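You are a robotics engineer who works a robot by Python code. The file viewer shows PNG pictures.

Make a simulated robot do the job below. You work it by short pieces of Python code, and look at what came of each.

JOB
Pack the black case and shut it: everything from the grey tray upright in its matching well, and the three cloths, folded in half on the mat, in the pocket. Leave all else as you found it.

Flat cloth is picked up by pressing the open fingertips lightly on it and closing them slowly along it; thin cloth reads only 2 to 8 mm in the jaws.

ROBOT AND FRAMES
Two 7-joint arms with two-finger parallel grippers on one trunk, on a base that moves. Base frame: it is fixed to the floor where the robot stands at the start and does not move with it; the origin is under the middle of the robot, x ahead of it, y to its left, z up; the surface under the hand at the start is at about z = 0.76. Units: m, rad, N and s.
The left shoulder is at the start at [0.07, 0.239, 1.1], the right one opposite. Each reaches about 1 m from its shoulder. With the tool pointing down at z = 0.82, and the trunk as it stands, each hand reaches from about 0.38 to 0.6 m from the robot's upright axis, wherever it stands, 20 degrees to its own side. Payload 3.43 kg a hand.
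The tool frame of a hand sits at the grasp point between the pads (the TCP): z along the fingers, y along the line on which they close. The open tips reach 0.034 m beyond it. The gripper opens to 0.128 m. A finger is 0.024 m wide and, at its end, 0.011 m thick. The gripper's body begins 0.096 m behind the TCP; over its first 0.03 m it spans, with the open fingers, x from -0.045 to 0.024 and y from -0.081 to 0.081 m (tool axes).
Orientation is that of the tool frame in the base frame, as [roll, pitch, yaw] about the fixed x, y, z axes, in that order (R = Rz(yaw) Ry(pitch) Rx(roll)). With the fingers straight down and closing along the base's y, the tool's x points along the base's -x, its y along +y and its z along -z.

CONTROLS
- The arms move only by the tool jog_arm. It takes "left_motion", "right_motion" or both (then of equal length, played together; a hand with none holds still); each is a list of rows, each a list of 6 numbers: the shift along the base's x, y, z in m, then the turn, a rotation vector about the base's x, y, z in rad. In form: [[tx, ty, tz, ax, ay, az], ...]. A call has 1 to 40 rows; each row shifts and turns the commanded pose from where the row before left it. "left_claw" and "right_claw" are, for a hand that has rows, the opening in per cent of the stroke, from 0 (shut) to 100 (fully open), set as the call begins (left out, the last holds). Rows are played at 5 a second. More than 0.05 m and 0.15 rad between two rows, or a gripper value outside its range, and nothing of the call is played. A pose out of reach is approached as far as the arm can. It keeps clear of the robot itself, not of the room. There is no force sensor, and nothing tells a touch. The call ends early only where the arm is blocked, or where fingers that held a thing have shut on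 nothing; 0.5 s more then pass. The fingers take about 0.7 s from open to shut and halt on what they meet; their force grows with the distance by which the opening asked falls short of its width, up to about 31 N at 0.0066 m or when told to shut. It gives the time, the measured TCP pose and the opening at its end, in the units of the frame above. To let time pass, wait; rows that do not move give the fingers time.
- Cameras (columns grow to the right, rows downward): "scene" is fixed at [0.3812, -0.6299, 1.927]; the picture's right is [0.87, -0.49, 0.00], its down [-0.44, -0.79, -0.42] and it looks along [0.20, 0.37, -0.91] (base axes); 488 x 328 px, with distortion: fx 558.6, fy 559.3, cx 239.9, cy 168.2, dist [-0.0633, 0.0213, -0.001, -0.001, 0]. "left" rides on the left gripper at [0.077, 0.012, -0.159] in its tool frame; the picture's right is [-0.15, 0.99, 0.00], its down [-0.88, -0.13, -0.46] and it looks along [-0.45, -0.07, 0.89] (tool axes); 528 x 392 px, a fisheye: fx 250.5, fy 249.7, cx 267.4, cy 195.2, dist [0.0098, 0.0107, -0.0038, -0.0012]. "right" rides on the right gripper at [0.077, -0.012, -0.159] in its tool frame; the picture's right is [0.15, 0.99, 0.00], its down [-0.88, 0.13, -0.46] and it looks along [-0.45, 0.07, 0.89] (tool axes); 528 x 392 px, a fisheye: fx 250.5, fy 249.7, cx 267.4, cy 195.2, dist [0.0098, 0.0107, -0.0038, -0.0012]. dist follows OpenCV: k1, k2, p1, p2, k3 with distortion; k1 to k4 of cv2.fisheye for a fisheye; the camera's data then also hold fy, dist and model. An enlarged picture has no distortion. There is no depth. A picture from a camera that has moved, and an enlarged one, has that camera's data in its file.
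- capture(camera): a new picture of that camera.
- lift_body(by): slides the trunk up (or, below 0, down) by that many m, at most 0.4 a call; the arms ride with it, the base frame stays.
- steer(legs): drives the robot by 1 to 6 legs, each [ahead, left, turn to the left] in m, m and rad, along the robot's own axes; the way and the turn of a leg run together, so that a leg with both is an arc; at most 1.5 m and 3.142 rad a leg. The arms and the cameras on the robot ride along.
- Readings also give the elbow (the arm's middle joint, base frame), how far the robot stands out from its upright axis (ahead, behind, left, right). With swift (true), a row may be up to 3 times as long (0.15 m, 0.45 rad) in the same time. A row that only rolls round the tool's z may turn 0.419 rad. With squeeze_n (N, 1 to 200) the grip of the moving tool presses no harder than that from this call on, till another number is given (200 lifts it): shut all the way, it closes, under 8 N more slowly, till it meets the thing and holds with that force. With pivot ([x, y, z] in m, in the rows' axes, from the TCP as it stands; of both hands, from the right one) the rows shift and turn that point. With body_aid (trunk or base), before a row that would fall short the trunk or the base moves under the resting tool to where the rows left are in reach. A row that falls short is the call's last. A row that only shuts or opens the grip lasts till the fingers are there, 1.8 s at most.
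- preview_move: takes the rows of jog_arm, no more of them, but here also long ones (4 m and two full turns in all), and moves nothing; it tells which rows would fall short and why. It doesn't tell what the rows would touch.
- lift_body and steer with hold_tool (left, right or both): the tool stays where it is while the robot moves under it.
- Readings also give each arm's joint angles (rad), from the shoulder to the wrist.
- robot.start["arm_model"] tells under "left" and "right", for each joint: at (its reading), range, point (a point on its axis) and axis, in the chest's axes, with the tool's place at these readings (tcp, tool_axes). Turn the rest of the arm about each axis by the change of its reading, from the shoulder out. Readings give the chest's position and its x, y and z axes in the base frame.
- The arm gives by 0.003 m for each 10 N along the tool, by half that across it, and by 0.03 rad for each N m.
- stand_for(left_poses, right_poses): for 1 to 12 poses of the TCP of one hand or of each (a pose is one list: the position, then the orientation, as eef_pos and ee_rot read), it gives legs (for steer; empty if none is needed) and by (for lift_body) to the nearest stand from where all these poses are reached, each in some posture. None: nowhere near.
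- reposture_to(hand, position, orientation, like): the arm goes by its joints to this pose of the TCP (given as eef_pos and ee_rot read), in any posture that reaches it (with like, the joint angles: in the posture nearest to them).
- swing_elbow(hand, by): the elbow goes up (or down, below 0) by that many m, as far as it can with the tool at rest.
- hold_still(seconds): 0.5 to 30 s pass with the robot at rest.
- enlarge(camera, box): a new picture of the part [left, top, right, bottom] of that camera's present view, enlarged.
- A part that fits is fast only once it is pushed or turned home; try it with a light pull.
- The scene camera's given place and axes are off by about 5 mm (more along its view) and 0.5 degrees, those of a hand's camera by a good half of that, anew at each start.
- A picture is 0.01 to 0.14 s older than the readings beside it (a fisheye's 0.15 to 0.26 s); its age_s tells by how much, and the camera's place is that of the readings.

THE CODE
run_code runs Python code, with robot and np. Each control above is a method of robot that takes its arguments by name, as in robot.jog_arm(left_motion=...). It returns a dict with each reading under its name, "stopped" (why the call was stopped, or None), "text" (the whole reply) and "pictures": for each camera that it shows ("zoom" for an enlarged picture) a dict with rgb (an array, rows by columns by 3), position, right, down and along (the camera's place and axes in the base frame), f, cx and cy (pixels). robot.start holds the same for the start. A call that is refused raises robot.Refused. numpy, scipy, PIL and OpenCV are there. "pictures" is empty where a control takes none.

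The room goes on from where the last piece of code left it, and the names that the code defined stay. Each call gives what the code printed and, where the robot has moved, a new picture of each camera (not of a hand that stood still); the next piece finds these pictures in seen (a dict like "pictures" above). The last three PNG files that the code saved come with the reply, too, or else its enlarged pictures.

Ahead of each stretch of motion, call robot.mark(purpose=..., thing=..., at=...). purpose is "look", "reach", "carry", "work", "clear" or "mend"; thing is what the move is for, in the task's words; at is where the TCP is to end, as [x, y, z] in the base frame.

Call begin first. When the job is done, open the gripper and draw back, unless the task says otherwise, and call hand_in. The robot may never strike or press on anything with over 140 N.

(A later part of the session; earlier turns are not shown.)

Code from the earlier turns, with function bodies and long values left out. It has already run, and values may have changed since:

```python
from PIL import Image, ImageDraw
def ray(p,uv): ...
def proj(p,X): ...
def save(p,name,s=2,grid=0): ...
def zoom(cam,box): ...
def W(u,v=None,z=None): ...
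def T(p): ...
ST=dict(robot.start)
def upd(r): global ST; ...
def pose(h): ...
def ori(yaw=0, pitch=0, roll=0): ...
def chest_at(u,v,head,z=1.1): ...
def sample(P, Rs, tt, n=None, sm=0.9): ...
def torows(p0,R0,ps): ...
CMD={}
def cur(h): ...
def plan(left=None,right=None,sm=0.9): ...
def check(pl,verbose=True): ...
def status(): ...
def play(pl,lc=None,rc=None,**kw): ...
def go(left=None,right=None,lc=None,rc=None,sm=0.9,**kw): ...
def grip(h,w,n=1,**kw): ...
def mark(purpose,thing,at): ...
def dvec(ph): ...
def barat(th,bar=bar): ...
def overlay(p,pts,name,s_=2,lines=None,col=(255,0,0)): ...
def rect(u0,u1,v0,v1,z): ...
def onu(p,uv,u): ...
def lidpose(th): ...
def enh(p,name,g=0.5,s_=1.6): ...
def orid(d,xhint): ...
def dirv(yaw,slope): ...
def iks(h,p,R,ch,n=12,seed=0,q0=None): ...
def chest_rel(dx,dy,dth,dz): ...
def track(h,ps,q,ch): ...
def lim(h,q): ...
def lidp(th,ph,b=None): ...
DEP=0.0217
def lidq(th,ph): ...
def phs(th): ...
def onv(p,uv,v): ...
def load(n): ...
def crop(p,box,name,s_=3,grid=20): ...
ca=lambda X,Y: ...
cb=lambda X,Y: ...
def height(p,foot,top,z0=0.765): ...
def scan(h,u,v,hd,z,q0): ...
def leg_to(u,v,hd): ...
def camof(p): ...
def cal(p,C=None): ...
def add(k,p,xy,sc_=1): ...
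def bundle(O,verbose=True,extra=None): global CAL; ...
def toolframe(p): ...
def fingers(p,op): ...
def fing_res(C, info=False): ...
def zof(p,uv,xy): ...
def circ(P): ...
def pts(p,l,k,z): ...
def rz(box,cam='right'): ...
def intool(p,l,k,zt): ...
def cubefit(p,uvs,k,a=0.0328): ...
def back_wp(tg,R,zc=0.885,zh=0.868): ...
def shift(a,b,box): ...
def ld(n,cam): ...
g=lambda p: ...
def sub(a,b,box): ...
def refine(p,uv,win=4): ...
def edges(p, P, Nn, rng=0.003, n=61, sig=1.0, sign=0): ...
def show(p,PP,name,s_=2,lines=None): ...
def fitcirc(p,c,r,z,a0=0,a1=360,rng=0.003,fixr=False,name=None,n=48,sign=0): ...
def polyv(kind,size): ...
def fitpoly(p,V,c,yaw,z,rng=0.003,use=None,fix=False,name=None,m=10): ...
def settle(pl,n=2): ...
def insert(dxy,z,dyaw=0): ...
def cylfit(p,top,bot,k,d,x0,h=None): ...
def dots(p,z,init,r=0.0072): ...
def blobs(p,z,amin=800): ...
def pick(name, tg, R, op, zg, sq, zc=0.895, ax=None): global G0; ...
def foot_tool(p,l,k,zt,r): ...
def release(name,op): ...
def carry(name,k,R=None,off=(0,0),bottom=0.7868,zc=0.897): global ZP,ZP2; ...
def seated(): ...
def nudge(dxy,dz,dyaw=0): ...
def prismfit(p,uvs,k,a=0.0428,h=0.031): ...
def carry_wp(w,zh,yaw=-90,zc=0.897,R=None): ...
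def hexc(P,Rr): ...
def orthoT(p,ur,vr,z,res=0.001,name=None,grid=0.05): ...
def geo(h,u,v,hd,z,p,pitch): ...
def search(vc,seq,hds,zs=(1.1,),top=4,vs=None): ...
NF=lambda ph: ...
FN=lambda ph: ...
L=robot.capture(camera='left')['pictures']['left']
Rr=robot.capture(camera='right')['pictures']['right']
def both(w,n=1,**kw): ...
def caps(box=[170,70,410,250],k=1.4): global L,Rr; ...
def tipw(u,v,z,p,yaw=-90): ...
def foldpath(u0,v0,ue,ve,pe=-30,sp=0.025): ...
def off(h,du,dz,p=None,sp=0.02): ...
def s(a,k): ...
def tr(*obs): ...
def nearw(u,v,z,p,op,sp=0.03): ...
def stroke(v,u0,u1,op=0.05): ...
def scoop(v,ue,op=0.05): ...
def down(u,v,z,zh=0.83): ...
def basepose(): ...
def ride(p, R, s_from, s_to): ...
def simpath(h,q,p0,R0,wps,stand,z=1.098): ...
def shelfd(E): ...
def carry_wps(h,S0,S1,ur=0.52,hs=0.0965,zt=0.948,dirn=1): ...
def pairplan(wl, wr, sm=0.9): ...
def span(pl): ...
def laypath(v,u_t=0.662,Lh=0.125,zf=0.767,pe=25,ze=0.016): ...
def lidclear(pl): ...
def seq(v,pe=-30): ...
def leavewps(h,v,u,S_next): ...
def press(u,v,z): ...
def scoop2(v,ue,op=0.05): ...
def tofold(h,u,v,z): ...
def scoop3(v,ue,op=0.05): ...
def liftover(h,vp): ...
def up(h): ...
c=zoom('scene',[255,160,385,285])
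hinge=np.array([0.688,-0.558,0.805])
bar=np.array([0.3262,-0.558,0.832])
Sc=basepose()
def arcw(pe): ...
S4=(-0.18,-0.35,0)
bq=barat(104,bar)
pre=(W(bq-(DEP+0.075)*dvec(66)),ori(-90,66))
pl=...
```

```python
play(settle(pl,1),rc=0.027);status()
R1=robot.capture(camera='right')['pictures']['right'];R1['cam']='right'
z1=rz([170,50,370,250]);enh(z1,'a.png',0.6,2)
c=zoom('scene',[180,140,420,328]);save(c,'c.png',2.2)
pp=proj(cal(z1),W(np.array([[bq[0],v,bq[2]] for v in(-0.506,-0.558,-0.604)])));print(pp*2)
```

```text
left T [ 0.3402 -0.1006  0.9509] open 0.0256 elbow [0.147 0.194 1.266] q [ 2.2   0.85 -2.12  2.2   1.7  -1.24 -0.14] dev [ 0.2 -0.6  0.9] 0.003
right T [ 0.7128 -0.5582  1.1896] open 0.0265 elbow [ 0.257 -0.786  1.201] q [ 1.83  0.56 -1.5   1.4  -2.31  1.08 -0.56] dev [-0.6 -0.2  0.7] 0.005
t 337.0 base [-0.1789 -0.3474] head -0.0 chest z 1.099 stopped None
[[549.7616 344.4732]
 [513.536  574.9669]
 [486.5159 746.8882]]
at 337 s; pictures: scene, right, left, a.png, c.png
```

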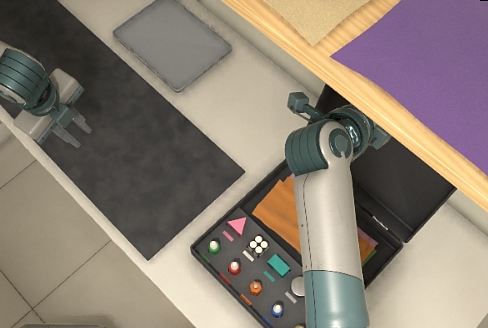

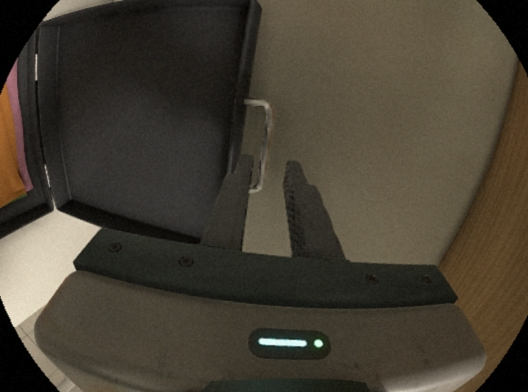

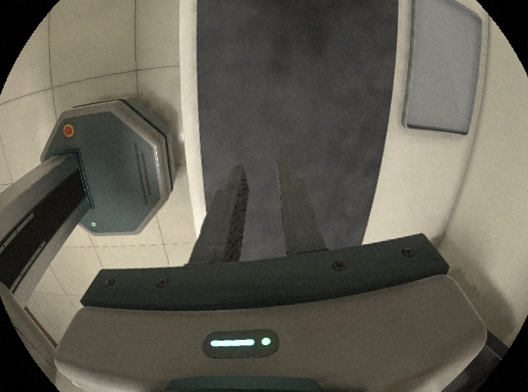

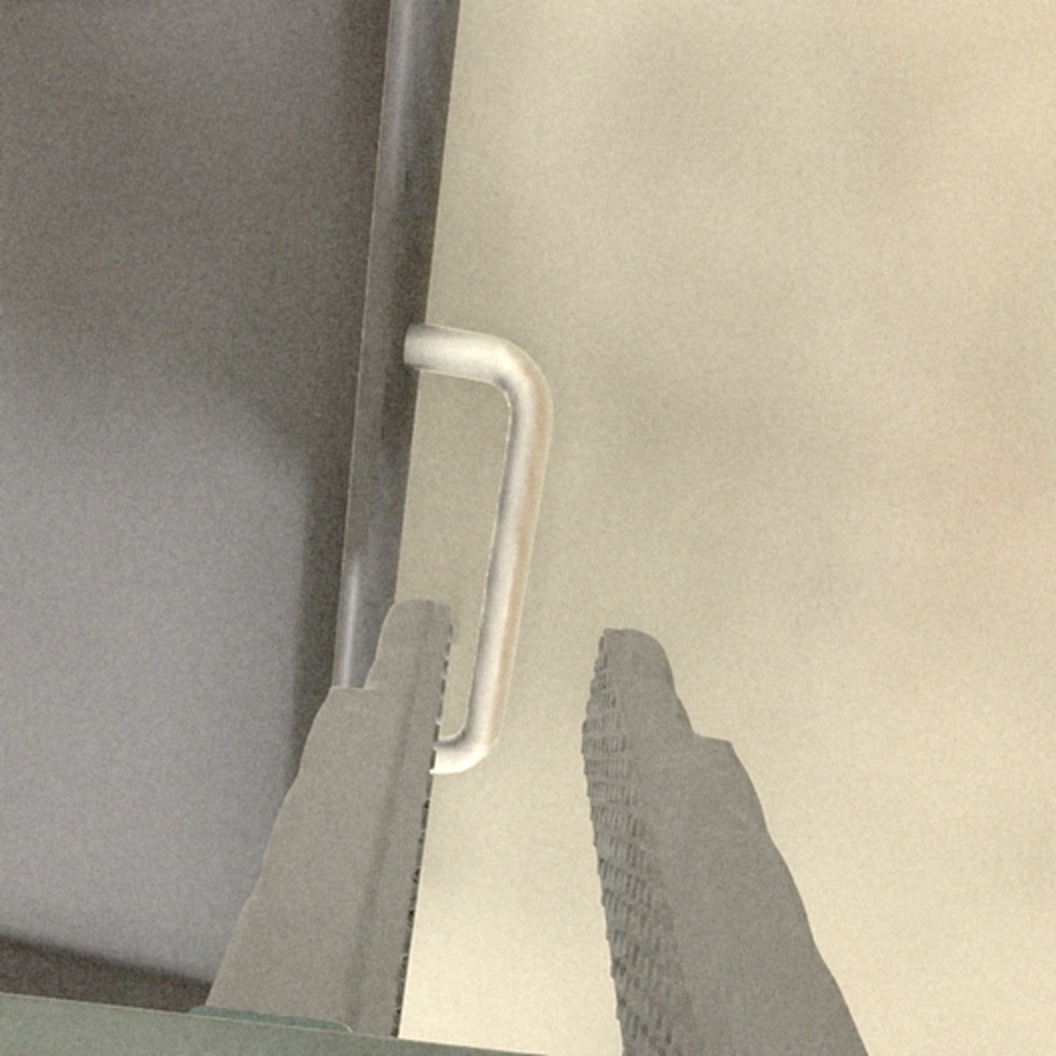

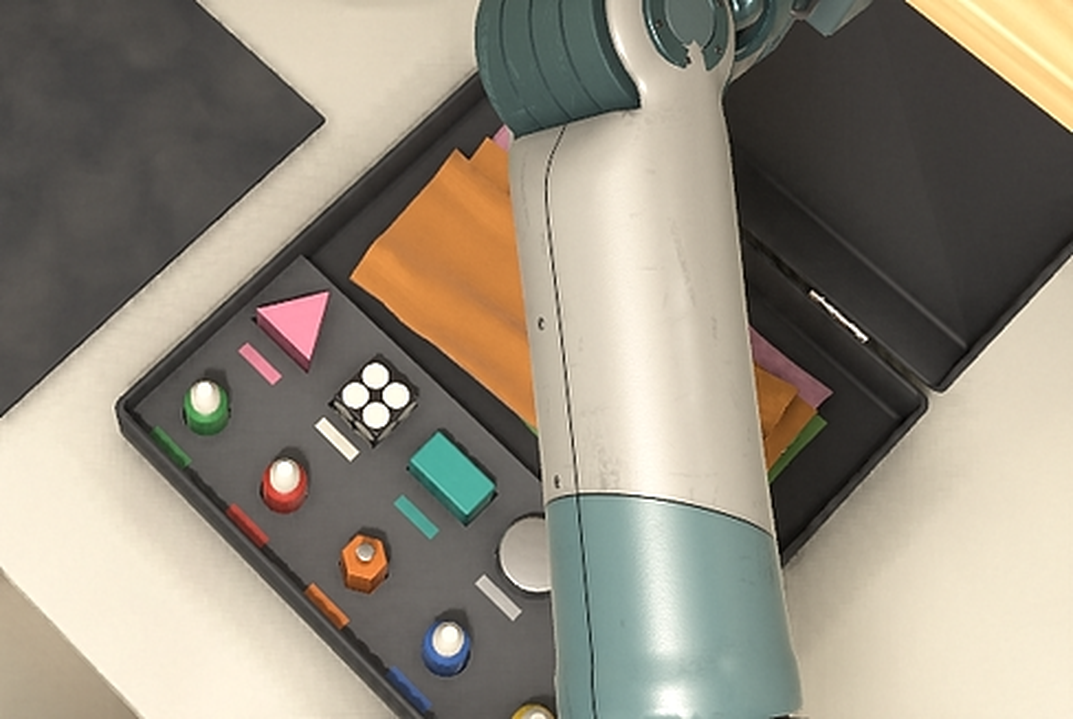

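```python
cax=np.array([np.cos(np.radians(66)),0,np.sin(np.radians(66))])
g=bq-0.0018*cax
pl=plan(right=[(W(g-(DEP+0.03)*dvec(66)),ori(-90,66),0.025),(W(g-(DEP-0.002)*dvec(66)),ori(-90,66),0.012)],sm=0.7)
mark('reach','case lid',pl['right'][-1][0])
play(settle(pl,1));status()
z2=rz([200,90,340,230]);enh(z2,'a.png',0.6,1.6)
```

```text
left T [ 0.3395 -0.1002  0.9501] open 0.0256 elbow [0.146 0.194 1.266] q [ 2.2   0.85 -2.12  2.21  1.7  -1.24 -0.14] dev [-0.5 -0.2  0.1] 0.003
right T [ 0.7822 -0.5578  1.1565] open 0.0265 elbow [ 0.285 -0.738  1.181] q [ 1.77  0.43 -1.5   1.1  -2.3   0.92 -0.68] dev [-0.8  0.2  0.6] 0.005
t 338.6 base [-0.1789 -0.3474] head -0.0 chest z 1.099 stopped None
at 339 s; pictures: scene, right, a.png
```

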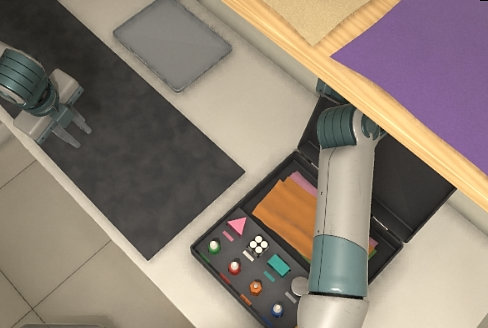

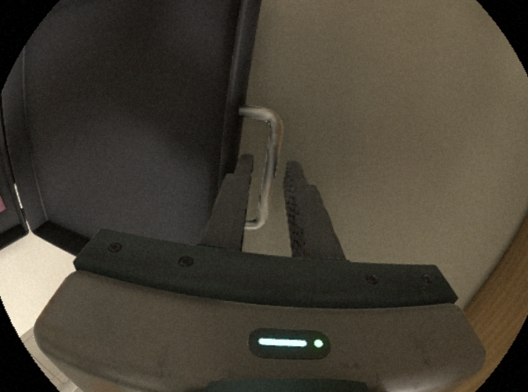

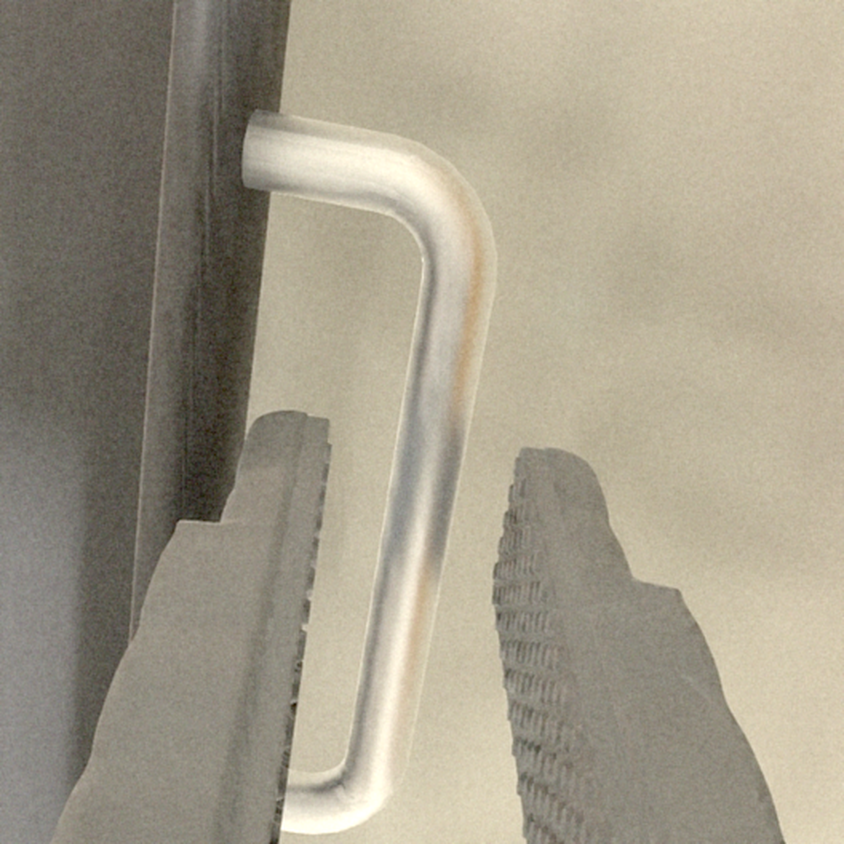

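```python
print('leg root',tr((z1,(409,345),2),(z2,(250,150),1.6)))
X,e=tr((z1,(541,364),2),(z2,(473,186),1.6));print('left corner',X,e)
X2,e2=tr((z1,(479,762),2),(z2,(366,812),1.6));print('right corner',X2,e2)
p,R=pose('right');B=np.array([X[0],-0.558,X[2]]);print('bar in tool',R.inv().apply(W(B)-p),'radius',np.hypot(*(B-hinge)[[0,2]]),'shut radius',np.hypot(*(bar-hinge)[[0,2]]))
```

```text
leg root (array([ 0.8379, -0.5169,  1.0961]), array([0.0001, 0.0001]))
left corner [ 0.8248 -0.5127  1.1393] [0.0004 0.0004]
right corner [ 0.8225 -0.6198  1.14  ] [0.0002 0.0002]
bar in tool [-0.      0.0014  0.0459] radius 0.3612073227386178 shut radius 0.36280606389640174
at 339 s; pictures: none, as the robot has not moved
```

```python
zc=cal(z2);o=np.array(zc['position'])
def rr(px): return ray(zc,s(px,1.6))[0]
g_=z2['rgb'].astype(float).mean(2)
for y,(x0,x1) in ((330,(414,491)),(450,(397,466)),(620,(372,432))):
    a_,b_=rr((x0,y)),rr((x1,y));m=(a_+b_)/2;m/=np.linalg.norm(m)
    vdir=W(0,1,0);n=np.cross(vdir,m);n/=np.linalg.norm(n);ang=abs((a_-b_)@n);d=0.0097/ang
    print('by thickness',R.inv().apply(o+d*m-p),T(o+d*m))
a_,b_=rr((473,186)),rr((366,812));zt=R.apply([0,0,1])
A_,B_=a_/(a_@zt),b_/(b_@zt);d=0.098/np.linalg.norm(A_-B_);M=o+d*(A_+B_)/2;print('by length',R.inv().apply(M-p),T(M))
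# lid angle from the rim edges in the scene picture
sc=robot.capture(camera='scene')['pictures']['scene']
c=zoom('scene',[280,70,470,260]);im=Image.fromarray(c['rgb']).resize((c['rgb'].shape[1]*2,c['rgb'].shape[0]*2),Image.LANCZOS);d_=ImageDraw.Draw(im)
for th,col in((102,'red'),(104,'yellow'),(106,'cyan'),(108,'lime')):
    for v in(-0.401,-0.718):
        P=np.array([barat(th,np.array([0.688-r_,v,0.805])) for r_ in(0.06,0.1,0.14,0.18,0.22)]);uv=proj(cal(c),W(P))*2+.5
        for x,y in uv:d_.ellipse([x-1.5,y-1.5,x+1.5,y+1.5],fill=col)
im.save('a.png')
```

```text
by thickness [0.0321 0.0003 0.0159] [ 0.797  -0.5257  1.1503]
by thickness [0.0115 0.001  0.0284] [ 0.8087 -0.5464  1.146 ]
by thickness [-0.0234  0.002   0.0438] [ 0.823  -0.5814  1.1407]
by length [-0.0005  0.0003  0.0257] [ 0.8059 -0.5584  1.1464]
at 339 s; pictures: a.png
```

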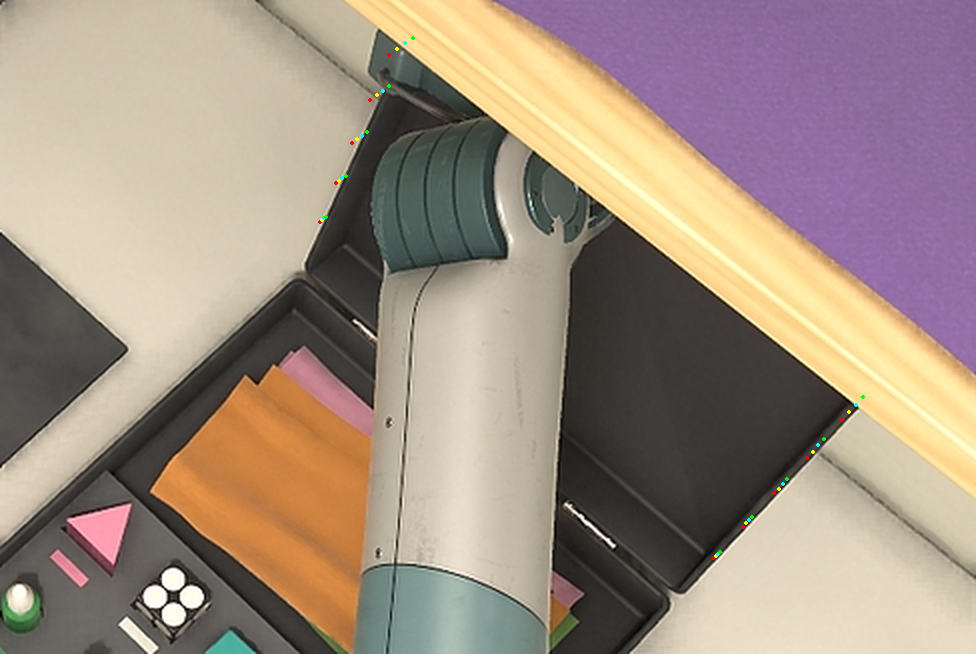

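```python
p0,R0=cur('right')
pl=plan(right=[(p0+R0.apply([0,0,0.015]),R0,0.008)],sm=0.5)
mark('reach','case lid',pl['right'][-1][0])
play(pl,rc=0.021);status()
z3=rz([200,90,350,260]);enh(z3,'a.png',0.6,2);p3=pose('right')
grip('right',0,1,squeeze_n=25);status()
z4=rz([200,90,350,260]);enh(z4,'b.png',0.6,2)
```

```text
left T [ 0.3397 -0.1001  0.95  ] open 0.0256 elbow [0.146 0.194 1.266] q [ 2.2   0.85 -2.12  2.21  1.7  -1.24 -0.14] dev [-0.3 -0.1 -0. ] 0.003
right T [ 0.796  -0.5578  1.15  ] open 0.0214 elbow [ 0.29  -0.725  1.177] q [ 1.76  0.4  -1.5   1.02 -2.28  0.88 -0.72] dev [-0.7  0.2  0.2] 0.004
t 339.6 base [-0.1789 -0.3474] head -0.0 chest z 1.099 stopped None
left T [ 0.3397 -0.1001  0.95  ] open 0.0256 elbow [0.146 0.194 1.266] q [ 2.2   0.85 -2.12  2.21  1.7  -1.24 -0.14] dev [-0.3 -0.1 -0. ] 0.003
right T [ 0.7967 -0.558   1.1498] open 0.0097 elbow [ 0.29  -0.725  1.177] q [ 1.76  0.4  -1.5   1.02 -2.28  0.88 -0.71] dev [-0. -0.  0.] 0.010
t 340.7 base [-0.1789 -0.3474] head -0.0 chest z 1.099 stopped None
at 341 s; pictures: scene, right, a.png, b.png
```

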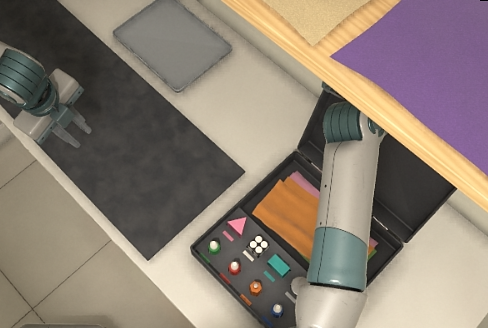

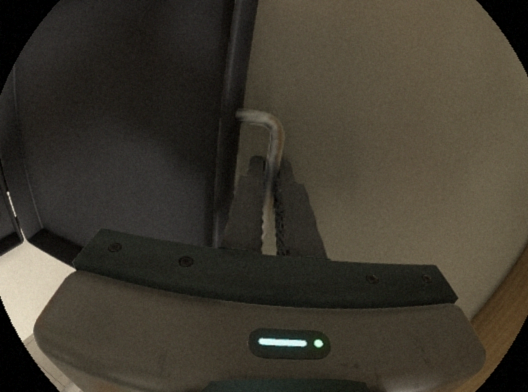

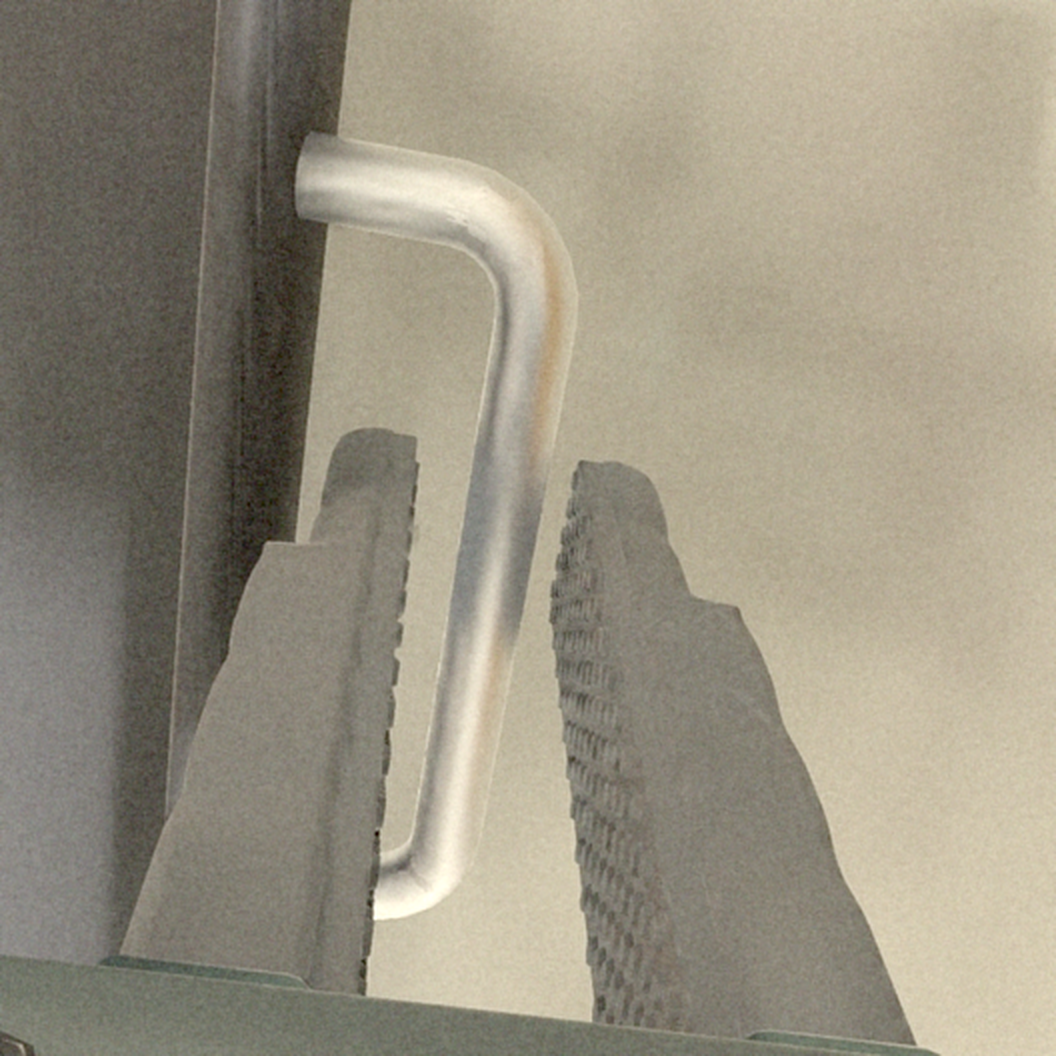

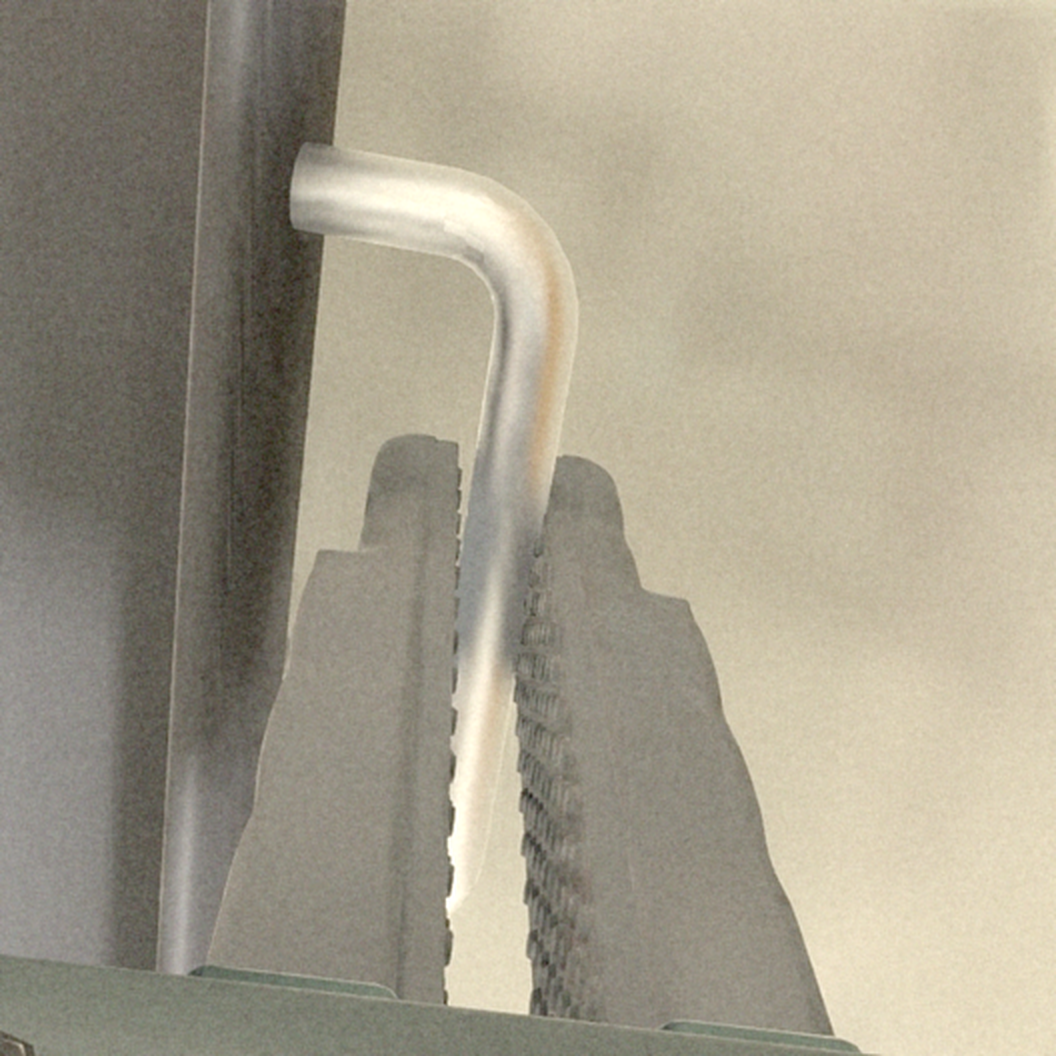

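```python
p,R=pose('right');zc=cal(z4)
for z in(0.034,0.03,0.025,0.02,0.015,0.01,0.0):
    print(z,(proj(zc,p+R.apply([[0.012,-0.0048,z],[0.012,0.0048,z],[-0.012,0.0048,z]]))*2).round(0).tolist())
zc=cal(z3);o=np.array(zc['position']);zt=p3[1].apply([0,0,1])
a_,b_=[ray(zc,s(px,2))[0] for px in((420,194.5),(380,886))];A_,B_=a_/(a_@zt),b_/(b_@zt)
for sep in(0.098,0.10,0.104):
    d=sep/abs(T(A_-B_)[1]);print(sep,p3[1].inv().apply(o+d*(A_+B_)/2-p3[0]),T(o+d*A_),T(o+d*B_))
print('right leg tri',tr((z1,(442,758),2),(z3,(380,886),2)),'root',tr((z1,(404,345),2),(z3,(296,176),2)))
```

```text
0.034 [[463.0, 442.0], [530.0, 452.0], [503.0, 604.0]]
0.03 [[463.0, 452.0], [531.0, 461.0], [503.0, 615.0]]
0.025 [[462.0, 464.0], [532.0, 474.0], [504.0, 630.0]]
0.02 [[462.0, 476.0], [533.0, 486.0], [505.0, 646.0]]
0.015 [[461.0, 489.0], [534.0, 500.0], [505.0, 662.0]]
0.01 [[461.0, 503.0], [536.0, 514.0], [506.0, 679.0]]
0.0 [[460.0, 533.0], [539.0, 544.0], [507.0, 715.0]]
0.098 [-0.0008 -0.0114  0.012 ] [ 0.801  -0.5096  1.1313] [ 0.8036 -0.6076  1.138 ]
0.1 [-0.0023 -0.0114  0.0155] [ 0.8042 -0.5102  1.1299] [ 0.8068 -0.6102  1.1367]
0.104 [-0.0055 -0.0114  0.0225] [ 0.8106 -0.5114  1.1269] [ 0.8133 -0.6154  1.134 ]
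right leg tri (array([ 0.8189, -0.6203,  1.1308]), array([0.0008, 0.0008])) root (array([ 0.824 , -0.5153,  1.1019]), array([0.0001, 0.0001]))
at 341 s; pictures: none, as the robot has not moved
```

```python
DEP=0.014
p,R=cur('right');B=T(p)+DEP*dvec(66);r0=np.hypot(*(B-hinge)[[0,2]]);r1=np.hypot(*(bar-hinge)[[0,2]])
off0=np.degrees(np.arctan2(bar[2]-hinge[2],hinge[0]-bar[0]));th0=np.degrees(np.arctan2(B[2]-hinge[2],hinge[0]-B[0]))-off0;print(B,r0,r1,th0)
def lq(th,pe=15):
    ph=np.interp(th,[0,15,35,60,85,th0],[pe,pe+10,38,53,63,66]);rr_=np.interp(th,[0,th0],[r1,r0]);a_=np.radians(th+off0)
    b_=np.array([hinge[0]-rr_*np.cos(a_),-0.558,hinge[2]+rr_*np.sin(a_)])
    return W(b_-DEP*dvec(ph)),ori(-90,ph)
n=24;ths=[3+(th0-3)*(1-(0.5-0.5*np.cos(np.pi*k/n))*0.6-0.4*k/n) for k in range(1,n+1)]
pl={'right':[lq(t) for t in ths]};print(np.round(ths,1));r=check(pl)
if 'every row is in reach' in r['text']:
    mark('work','case lid',lq(0)[0])
    play(settle(pl,1));status()
    z5=rz([170,20,420,260]);enh(z5,'a.png',0.6,1.6)
    c=zoom('scene',[150,130,420,328]);save(c,'c.png',2.2)
```

```text
[ 0.8095 -0.558   1.1441] 0.36020051014664695 0.36280606389640174 105.44347596143525
[103.5 101.   98.   94.5  90.6  86.2  81.5  76.4  71.1  65.6  59.9  54.2  48.5  42.9  37.3  32.   27.   22.2  17.9  13.9  10.5   7.5   5.    3. ]
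right 24 rows; ikerr 0.0002 q [ 1.59  0.87 -1.62  2.35 -1.89  1.51 -0.07] elbow end [ 0.194 -0.89   1.104] max [ 0.289 -0.731  1.206] wrist max [ 0.57  -0.558  1.289]
every row is in reach
left T [ 0.3398 -0.1004  0.9499] open 0.0256 elbow [0.148 0.194 1.268] q [ 2.2   0.85 -2.13  2.21  1.69 -1.23 -0.14] dev [-0.2 -0.4 -0.1] 0.003
right T [ 0.3217 -0.5575  0.8687] open 0.0097 elbow [ 0.194 -0.892  1.108] q [ 1.59  0.86 -1.62  2.38 -1.9   1.52 -0.05] dev [-2.4  0.5  4.4] 0.012
t 346.2 base [-0.1789 -0.3474] head -0.0 chest z 1.1032 stopped None
at 346 s; pictures: scene, right, a.png, c.png
```

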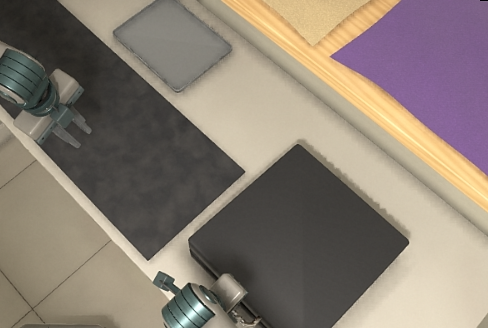

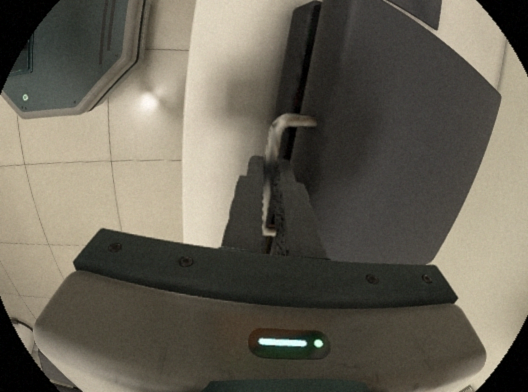

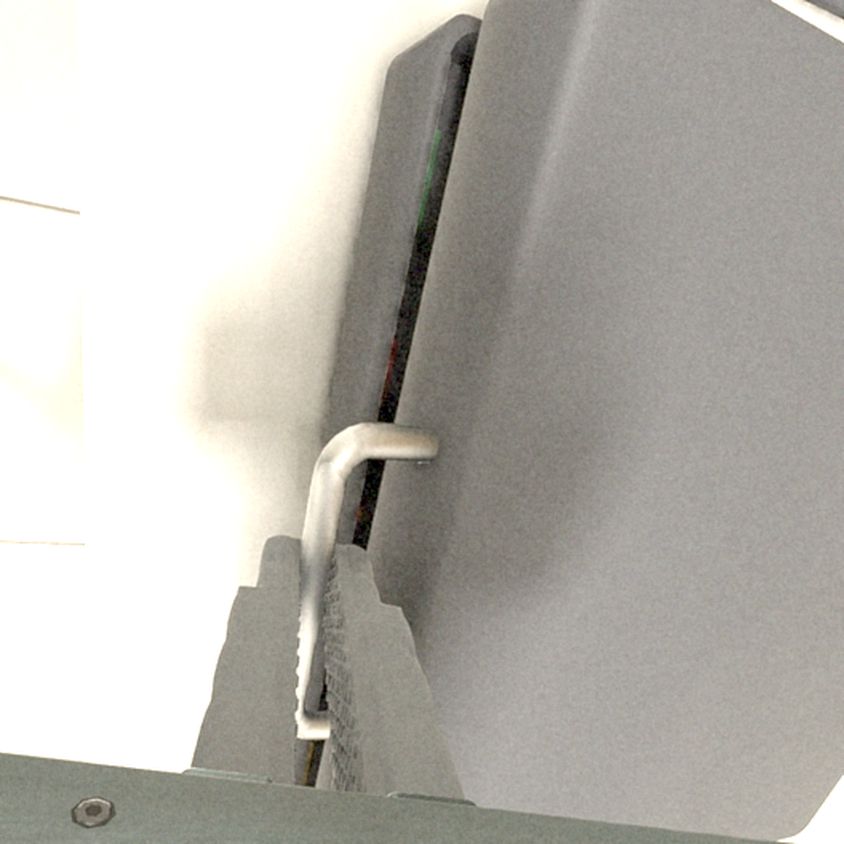

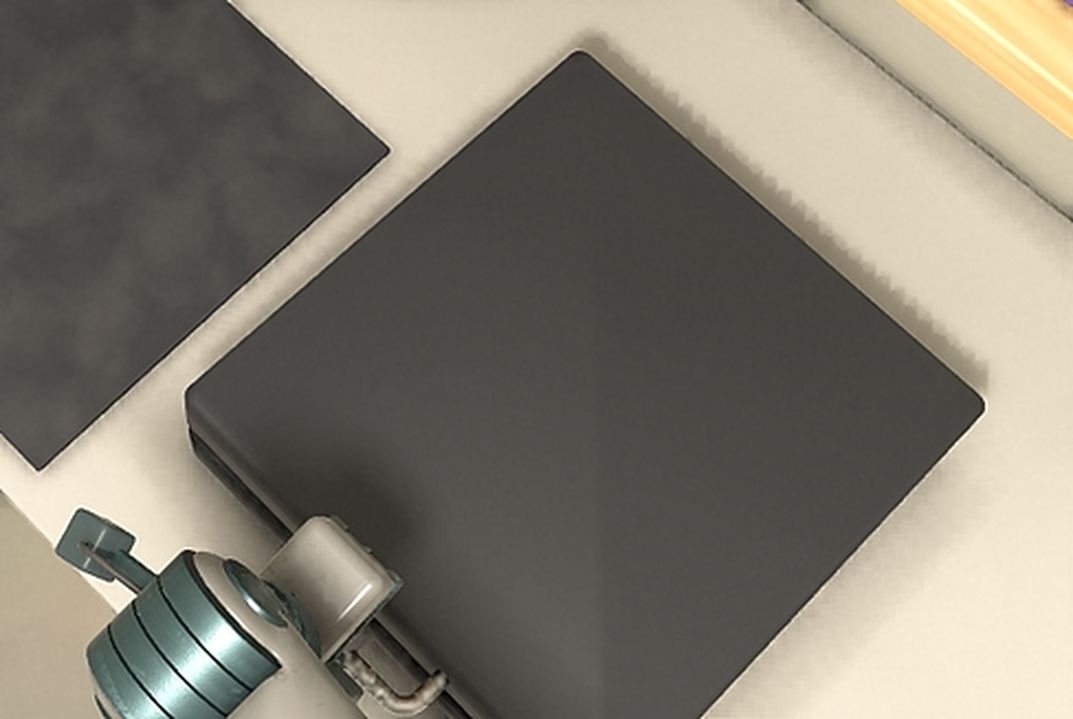

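```python
r=robot.capture(camera='right');upd(r);status()
z6=rz([250,0,350,120]);enh(z6,'a.png',0.5,1.6)
Lz=robot.capture(camera='left')['pictures']['left'];save(Lz,'b.png',1.5)
c=zoom('scene',[180,220,300,328]);enh(c,'c.png',0.6,2)
```

```text
left T [ 0.3398 -0.1004  0.9499] open 0.0256 elbow [0.148 0.194 1.268] q [ 2.2   0.85 -2.13  2.21  1.69 -1.23 -0.14] dev [-0.2 -0.4 -0.1] 0.003
right T [ 0.3217 -0.5575  0.8687] open 0.0097 elbow [ 0.194 -0.892  1.108] q [ 1.59  0.86 -1.62  2.38 -1.9   1.52 -0.05] dev [-2.4  0.5  4.4] 0.012
t 346.2 base [-0.1789 -0.3474] head -0.0 chest z 1.1032 stopped None
at 346 s; pictures: a.png, b.png, c.png
```

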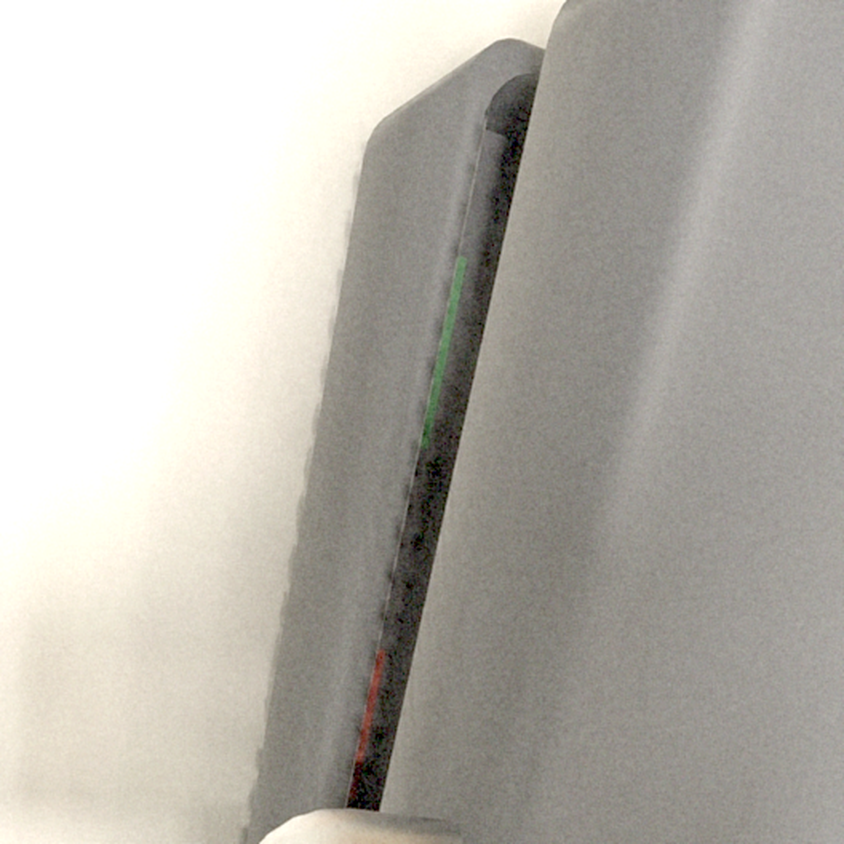

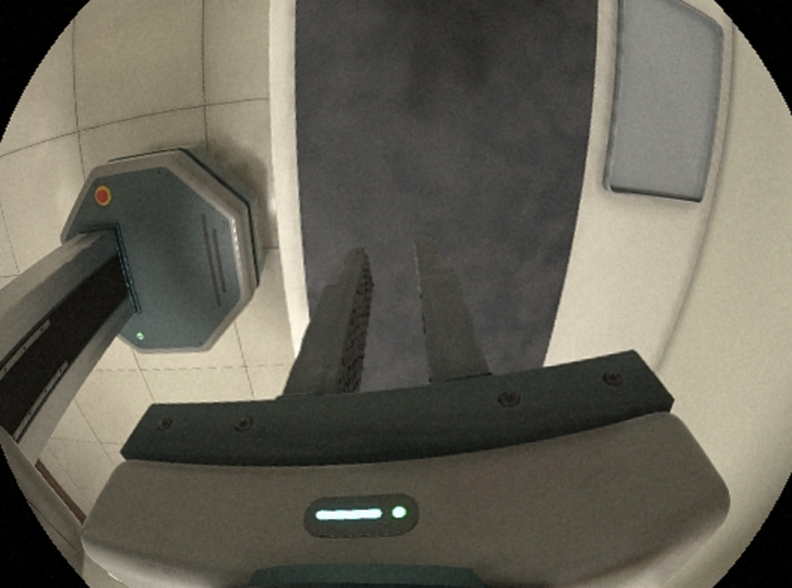

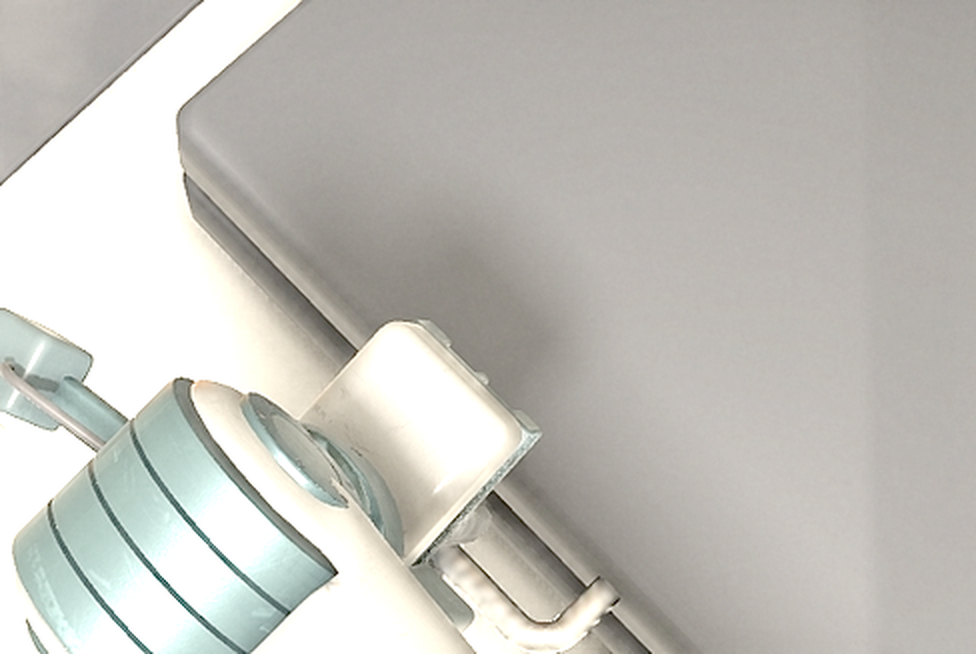

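```python
mark('work','case lid',lq(0)[0])
pl={'right':[lq(t) for t in(2.6,2.2,1.8,1.5)]}
play(pl,squeeze_n=200);status()
z5=rz([170,20,420,260]);enh(z5,'a.png',0.6,1.6)
```

```text
left T [ 0.3395 -0.1004  0.9502] open 0.0256 elbow [0.149 0.193 1.268] q [ 2.2   0.85 -2.13  2.21  1.69 -1.23 -0.14] dev [-0.5 -0.4  0.2] 0.003
right T [ 0.3214 -0.5576  0.8623] open 0.0097 elbow [ 0.194 -0.892  1.104] q [ 1.58  0.86 -1.62  2.36 -1.89  1.51 -0.06] dev [-1.8  0.4  7.4] 0.009
t 347.3 base [-0.179  -0.3474] head -0.0 chest z 1.1033 stopped None
at 347 s; pictures: scene, right, a.png
```

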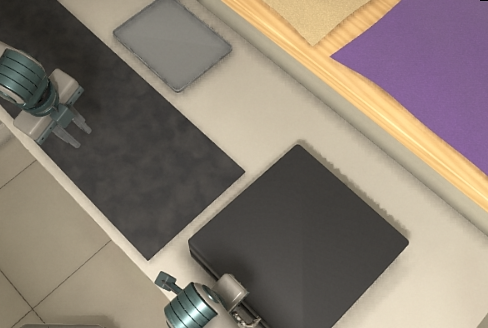

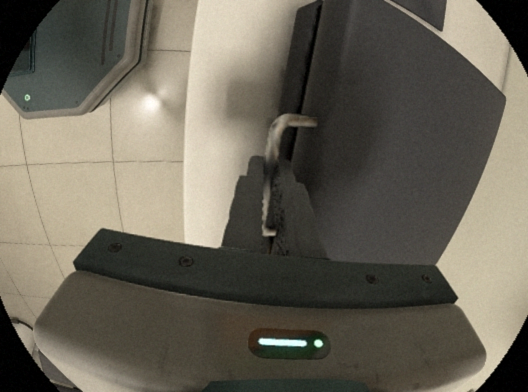

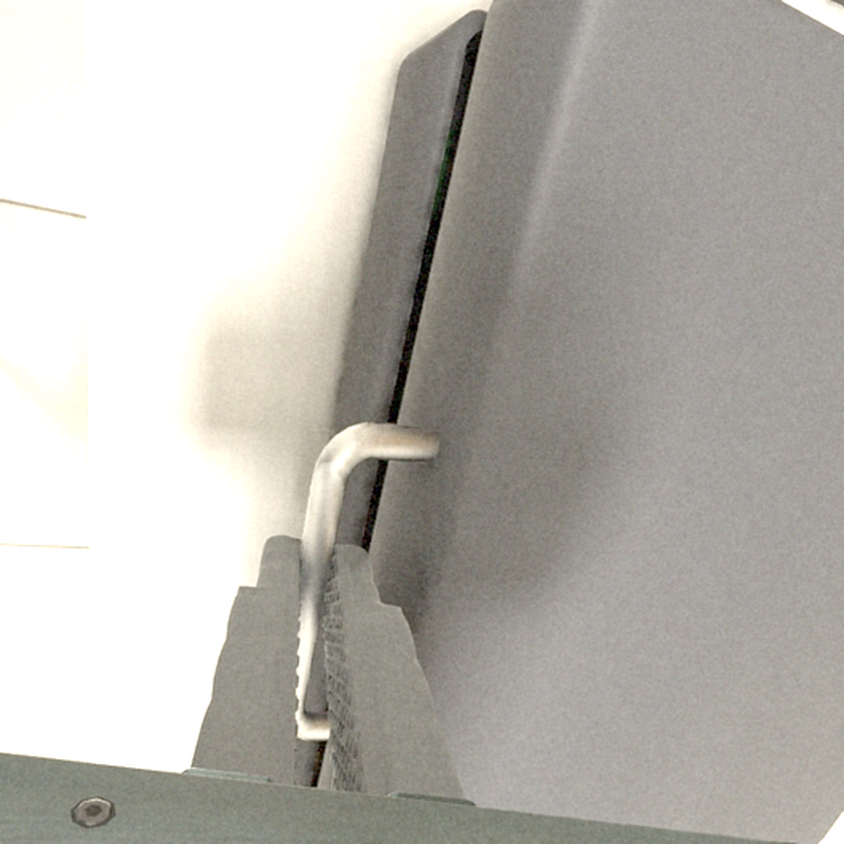

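```python
c0=zoom('scene',[270,120,430,280])
pl={'right':[lq(t) for t in(1.1,0.7,0.3,0.0)]}
play(pl);status()
z5=rz([170,20,420,260]);enh(z5,'a.png',0.6,1.6)
c1=zoom('scene',[270,120,430,280]);save(np.hstack([c0['rgb'],c1['rgb']]),'c.png',1.5)
```

```text
left T [ 0.3397 -0.1003  0.9499] open 0.0256 elbow [0.149 0.193 1.268] q [ 2.2   0.85 -2.13  2.21  1.69 -1.23 -0.14] dev [-0.3 -0.3 -0.1] 0.003
right T [ 0.321  -0.5575  0.8551] open 0.0097 elbow [ 0.195 -0.891  1.099] q [ 1.56  0.86 -1.63  2.35 -1.9   1.51 -0.06] dev [-1.6  0.5  9.6] 0.014
t 348.5 base [-0.1789 -0.3474] head -0.0 chest z 1.1032 stopped None
at 349 s; pictures: scene, right, a.png, c.png
```

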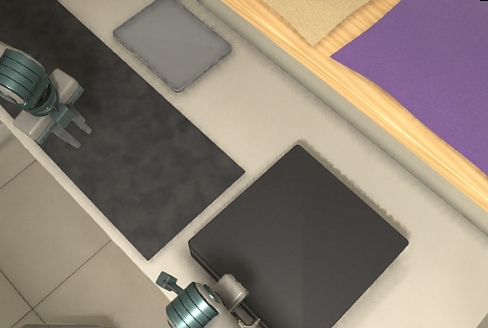

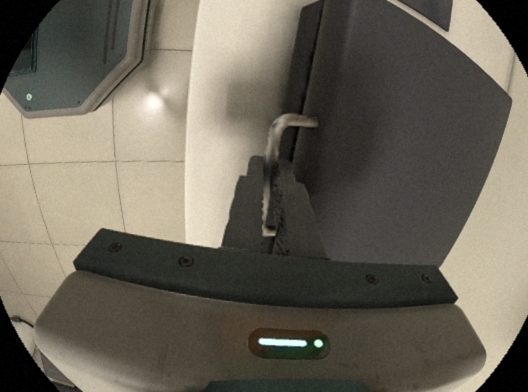

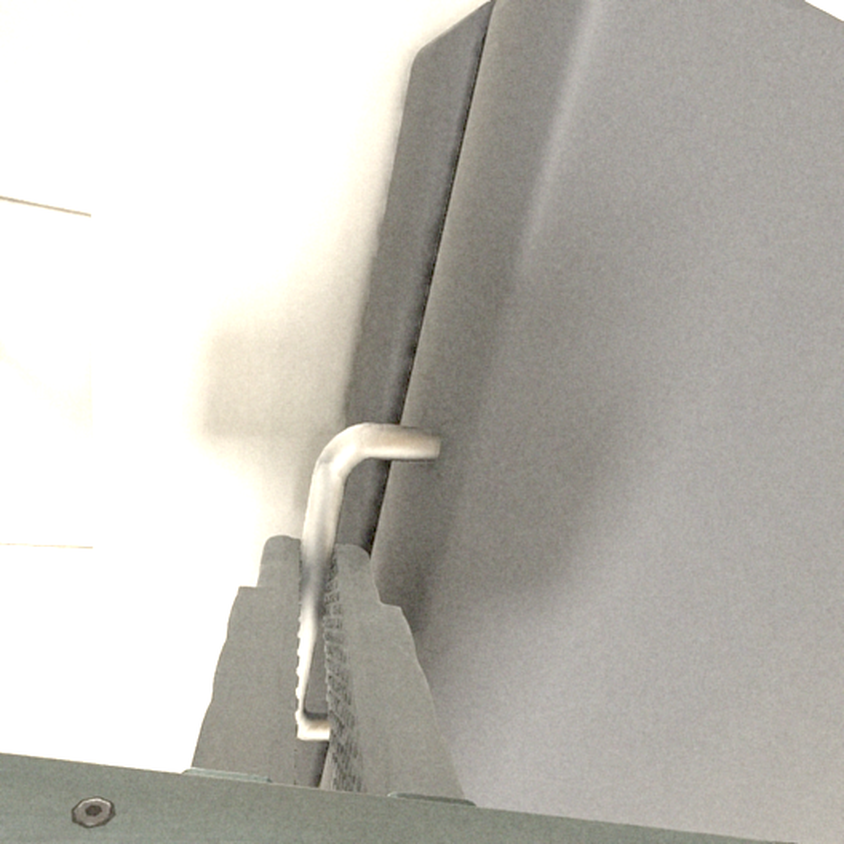

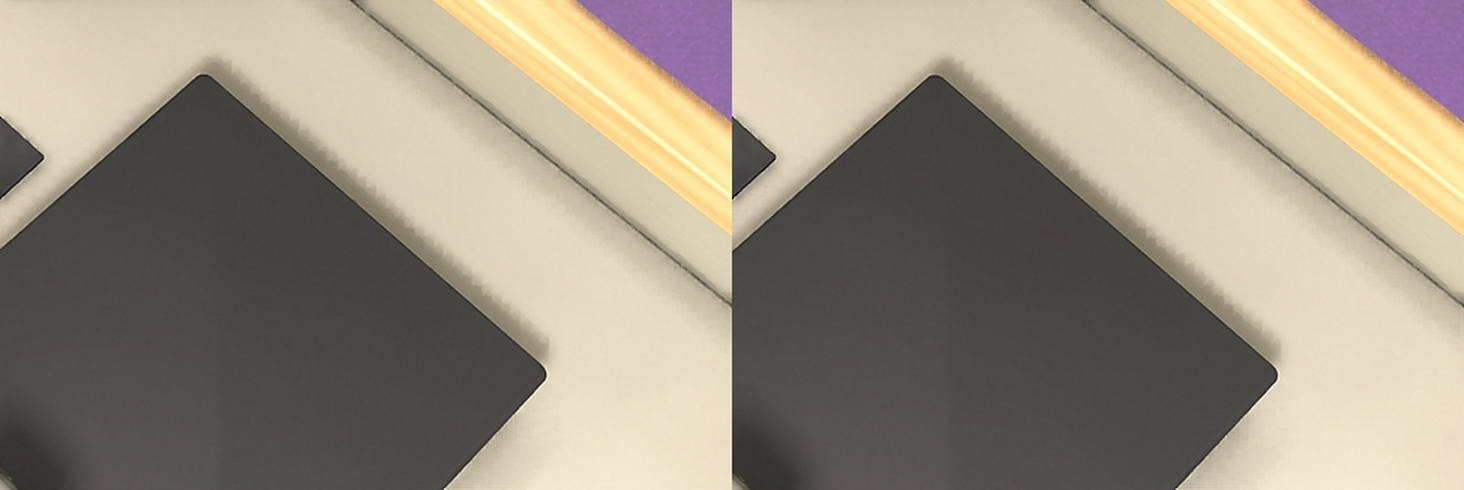

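```python
def lidto(ts):
    ps=[lq(t) for t in ts];r=upd(robot.jog_arm(right_motion=torows(*CMD['right'],ps)));CMD['right']=ps[-1]
    p,R=pose('right');print('cmd',ts[-1],'z',p[2],'dev',(T(p-ps[-1][0])*1000).round(1),'open',ST['right_opening'],r['stopped']);return r
lidto([-0.3,-0.6,-0.9])
z5=rz([170,20,420,260]);enh(z5,'a.png',0.6,1.6)
c1=zoom('scene',[270,120,430,280]);save(np.hstack([c0['rgb'],c1['rgb']]),'c.png',1.5)
```

```text
cmd -0.9 z 0.8495 dev [-1.6  0.5  9.7] open 0.0097 None
at 350 s; pictures: scene, right, a.png, c.png
```

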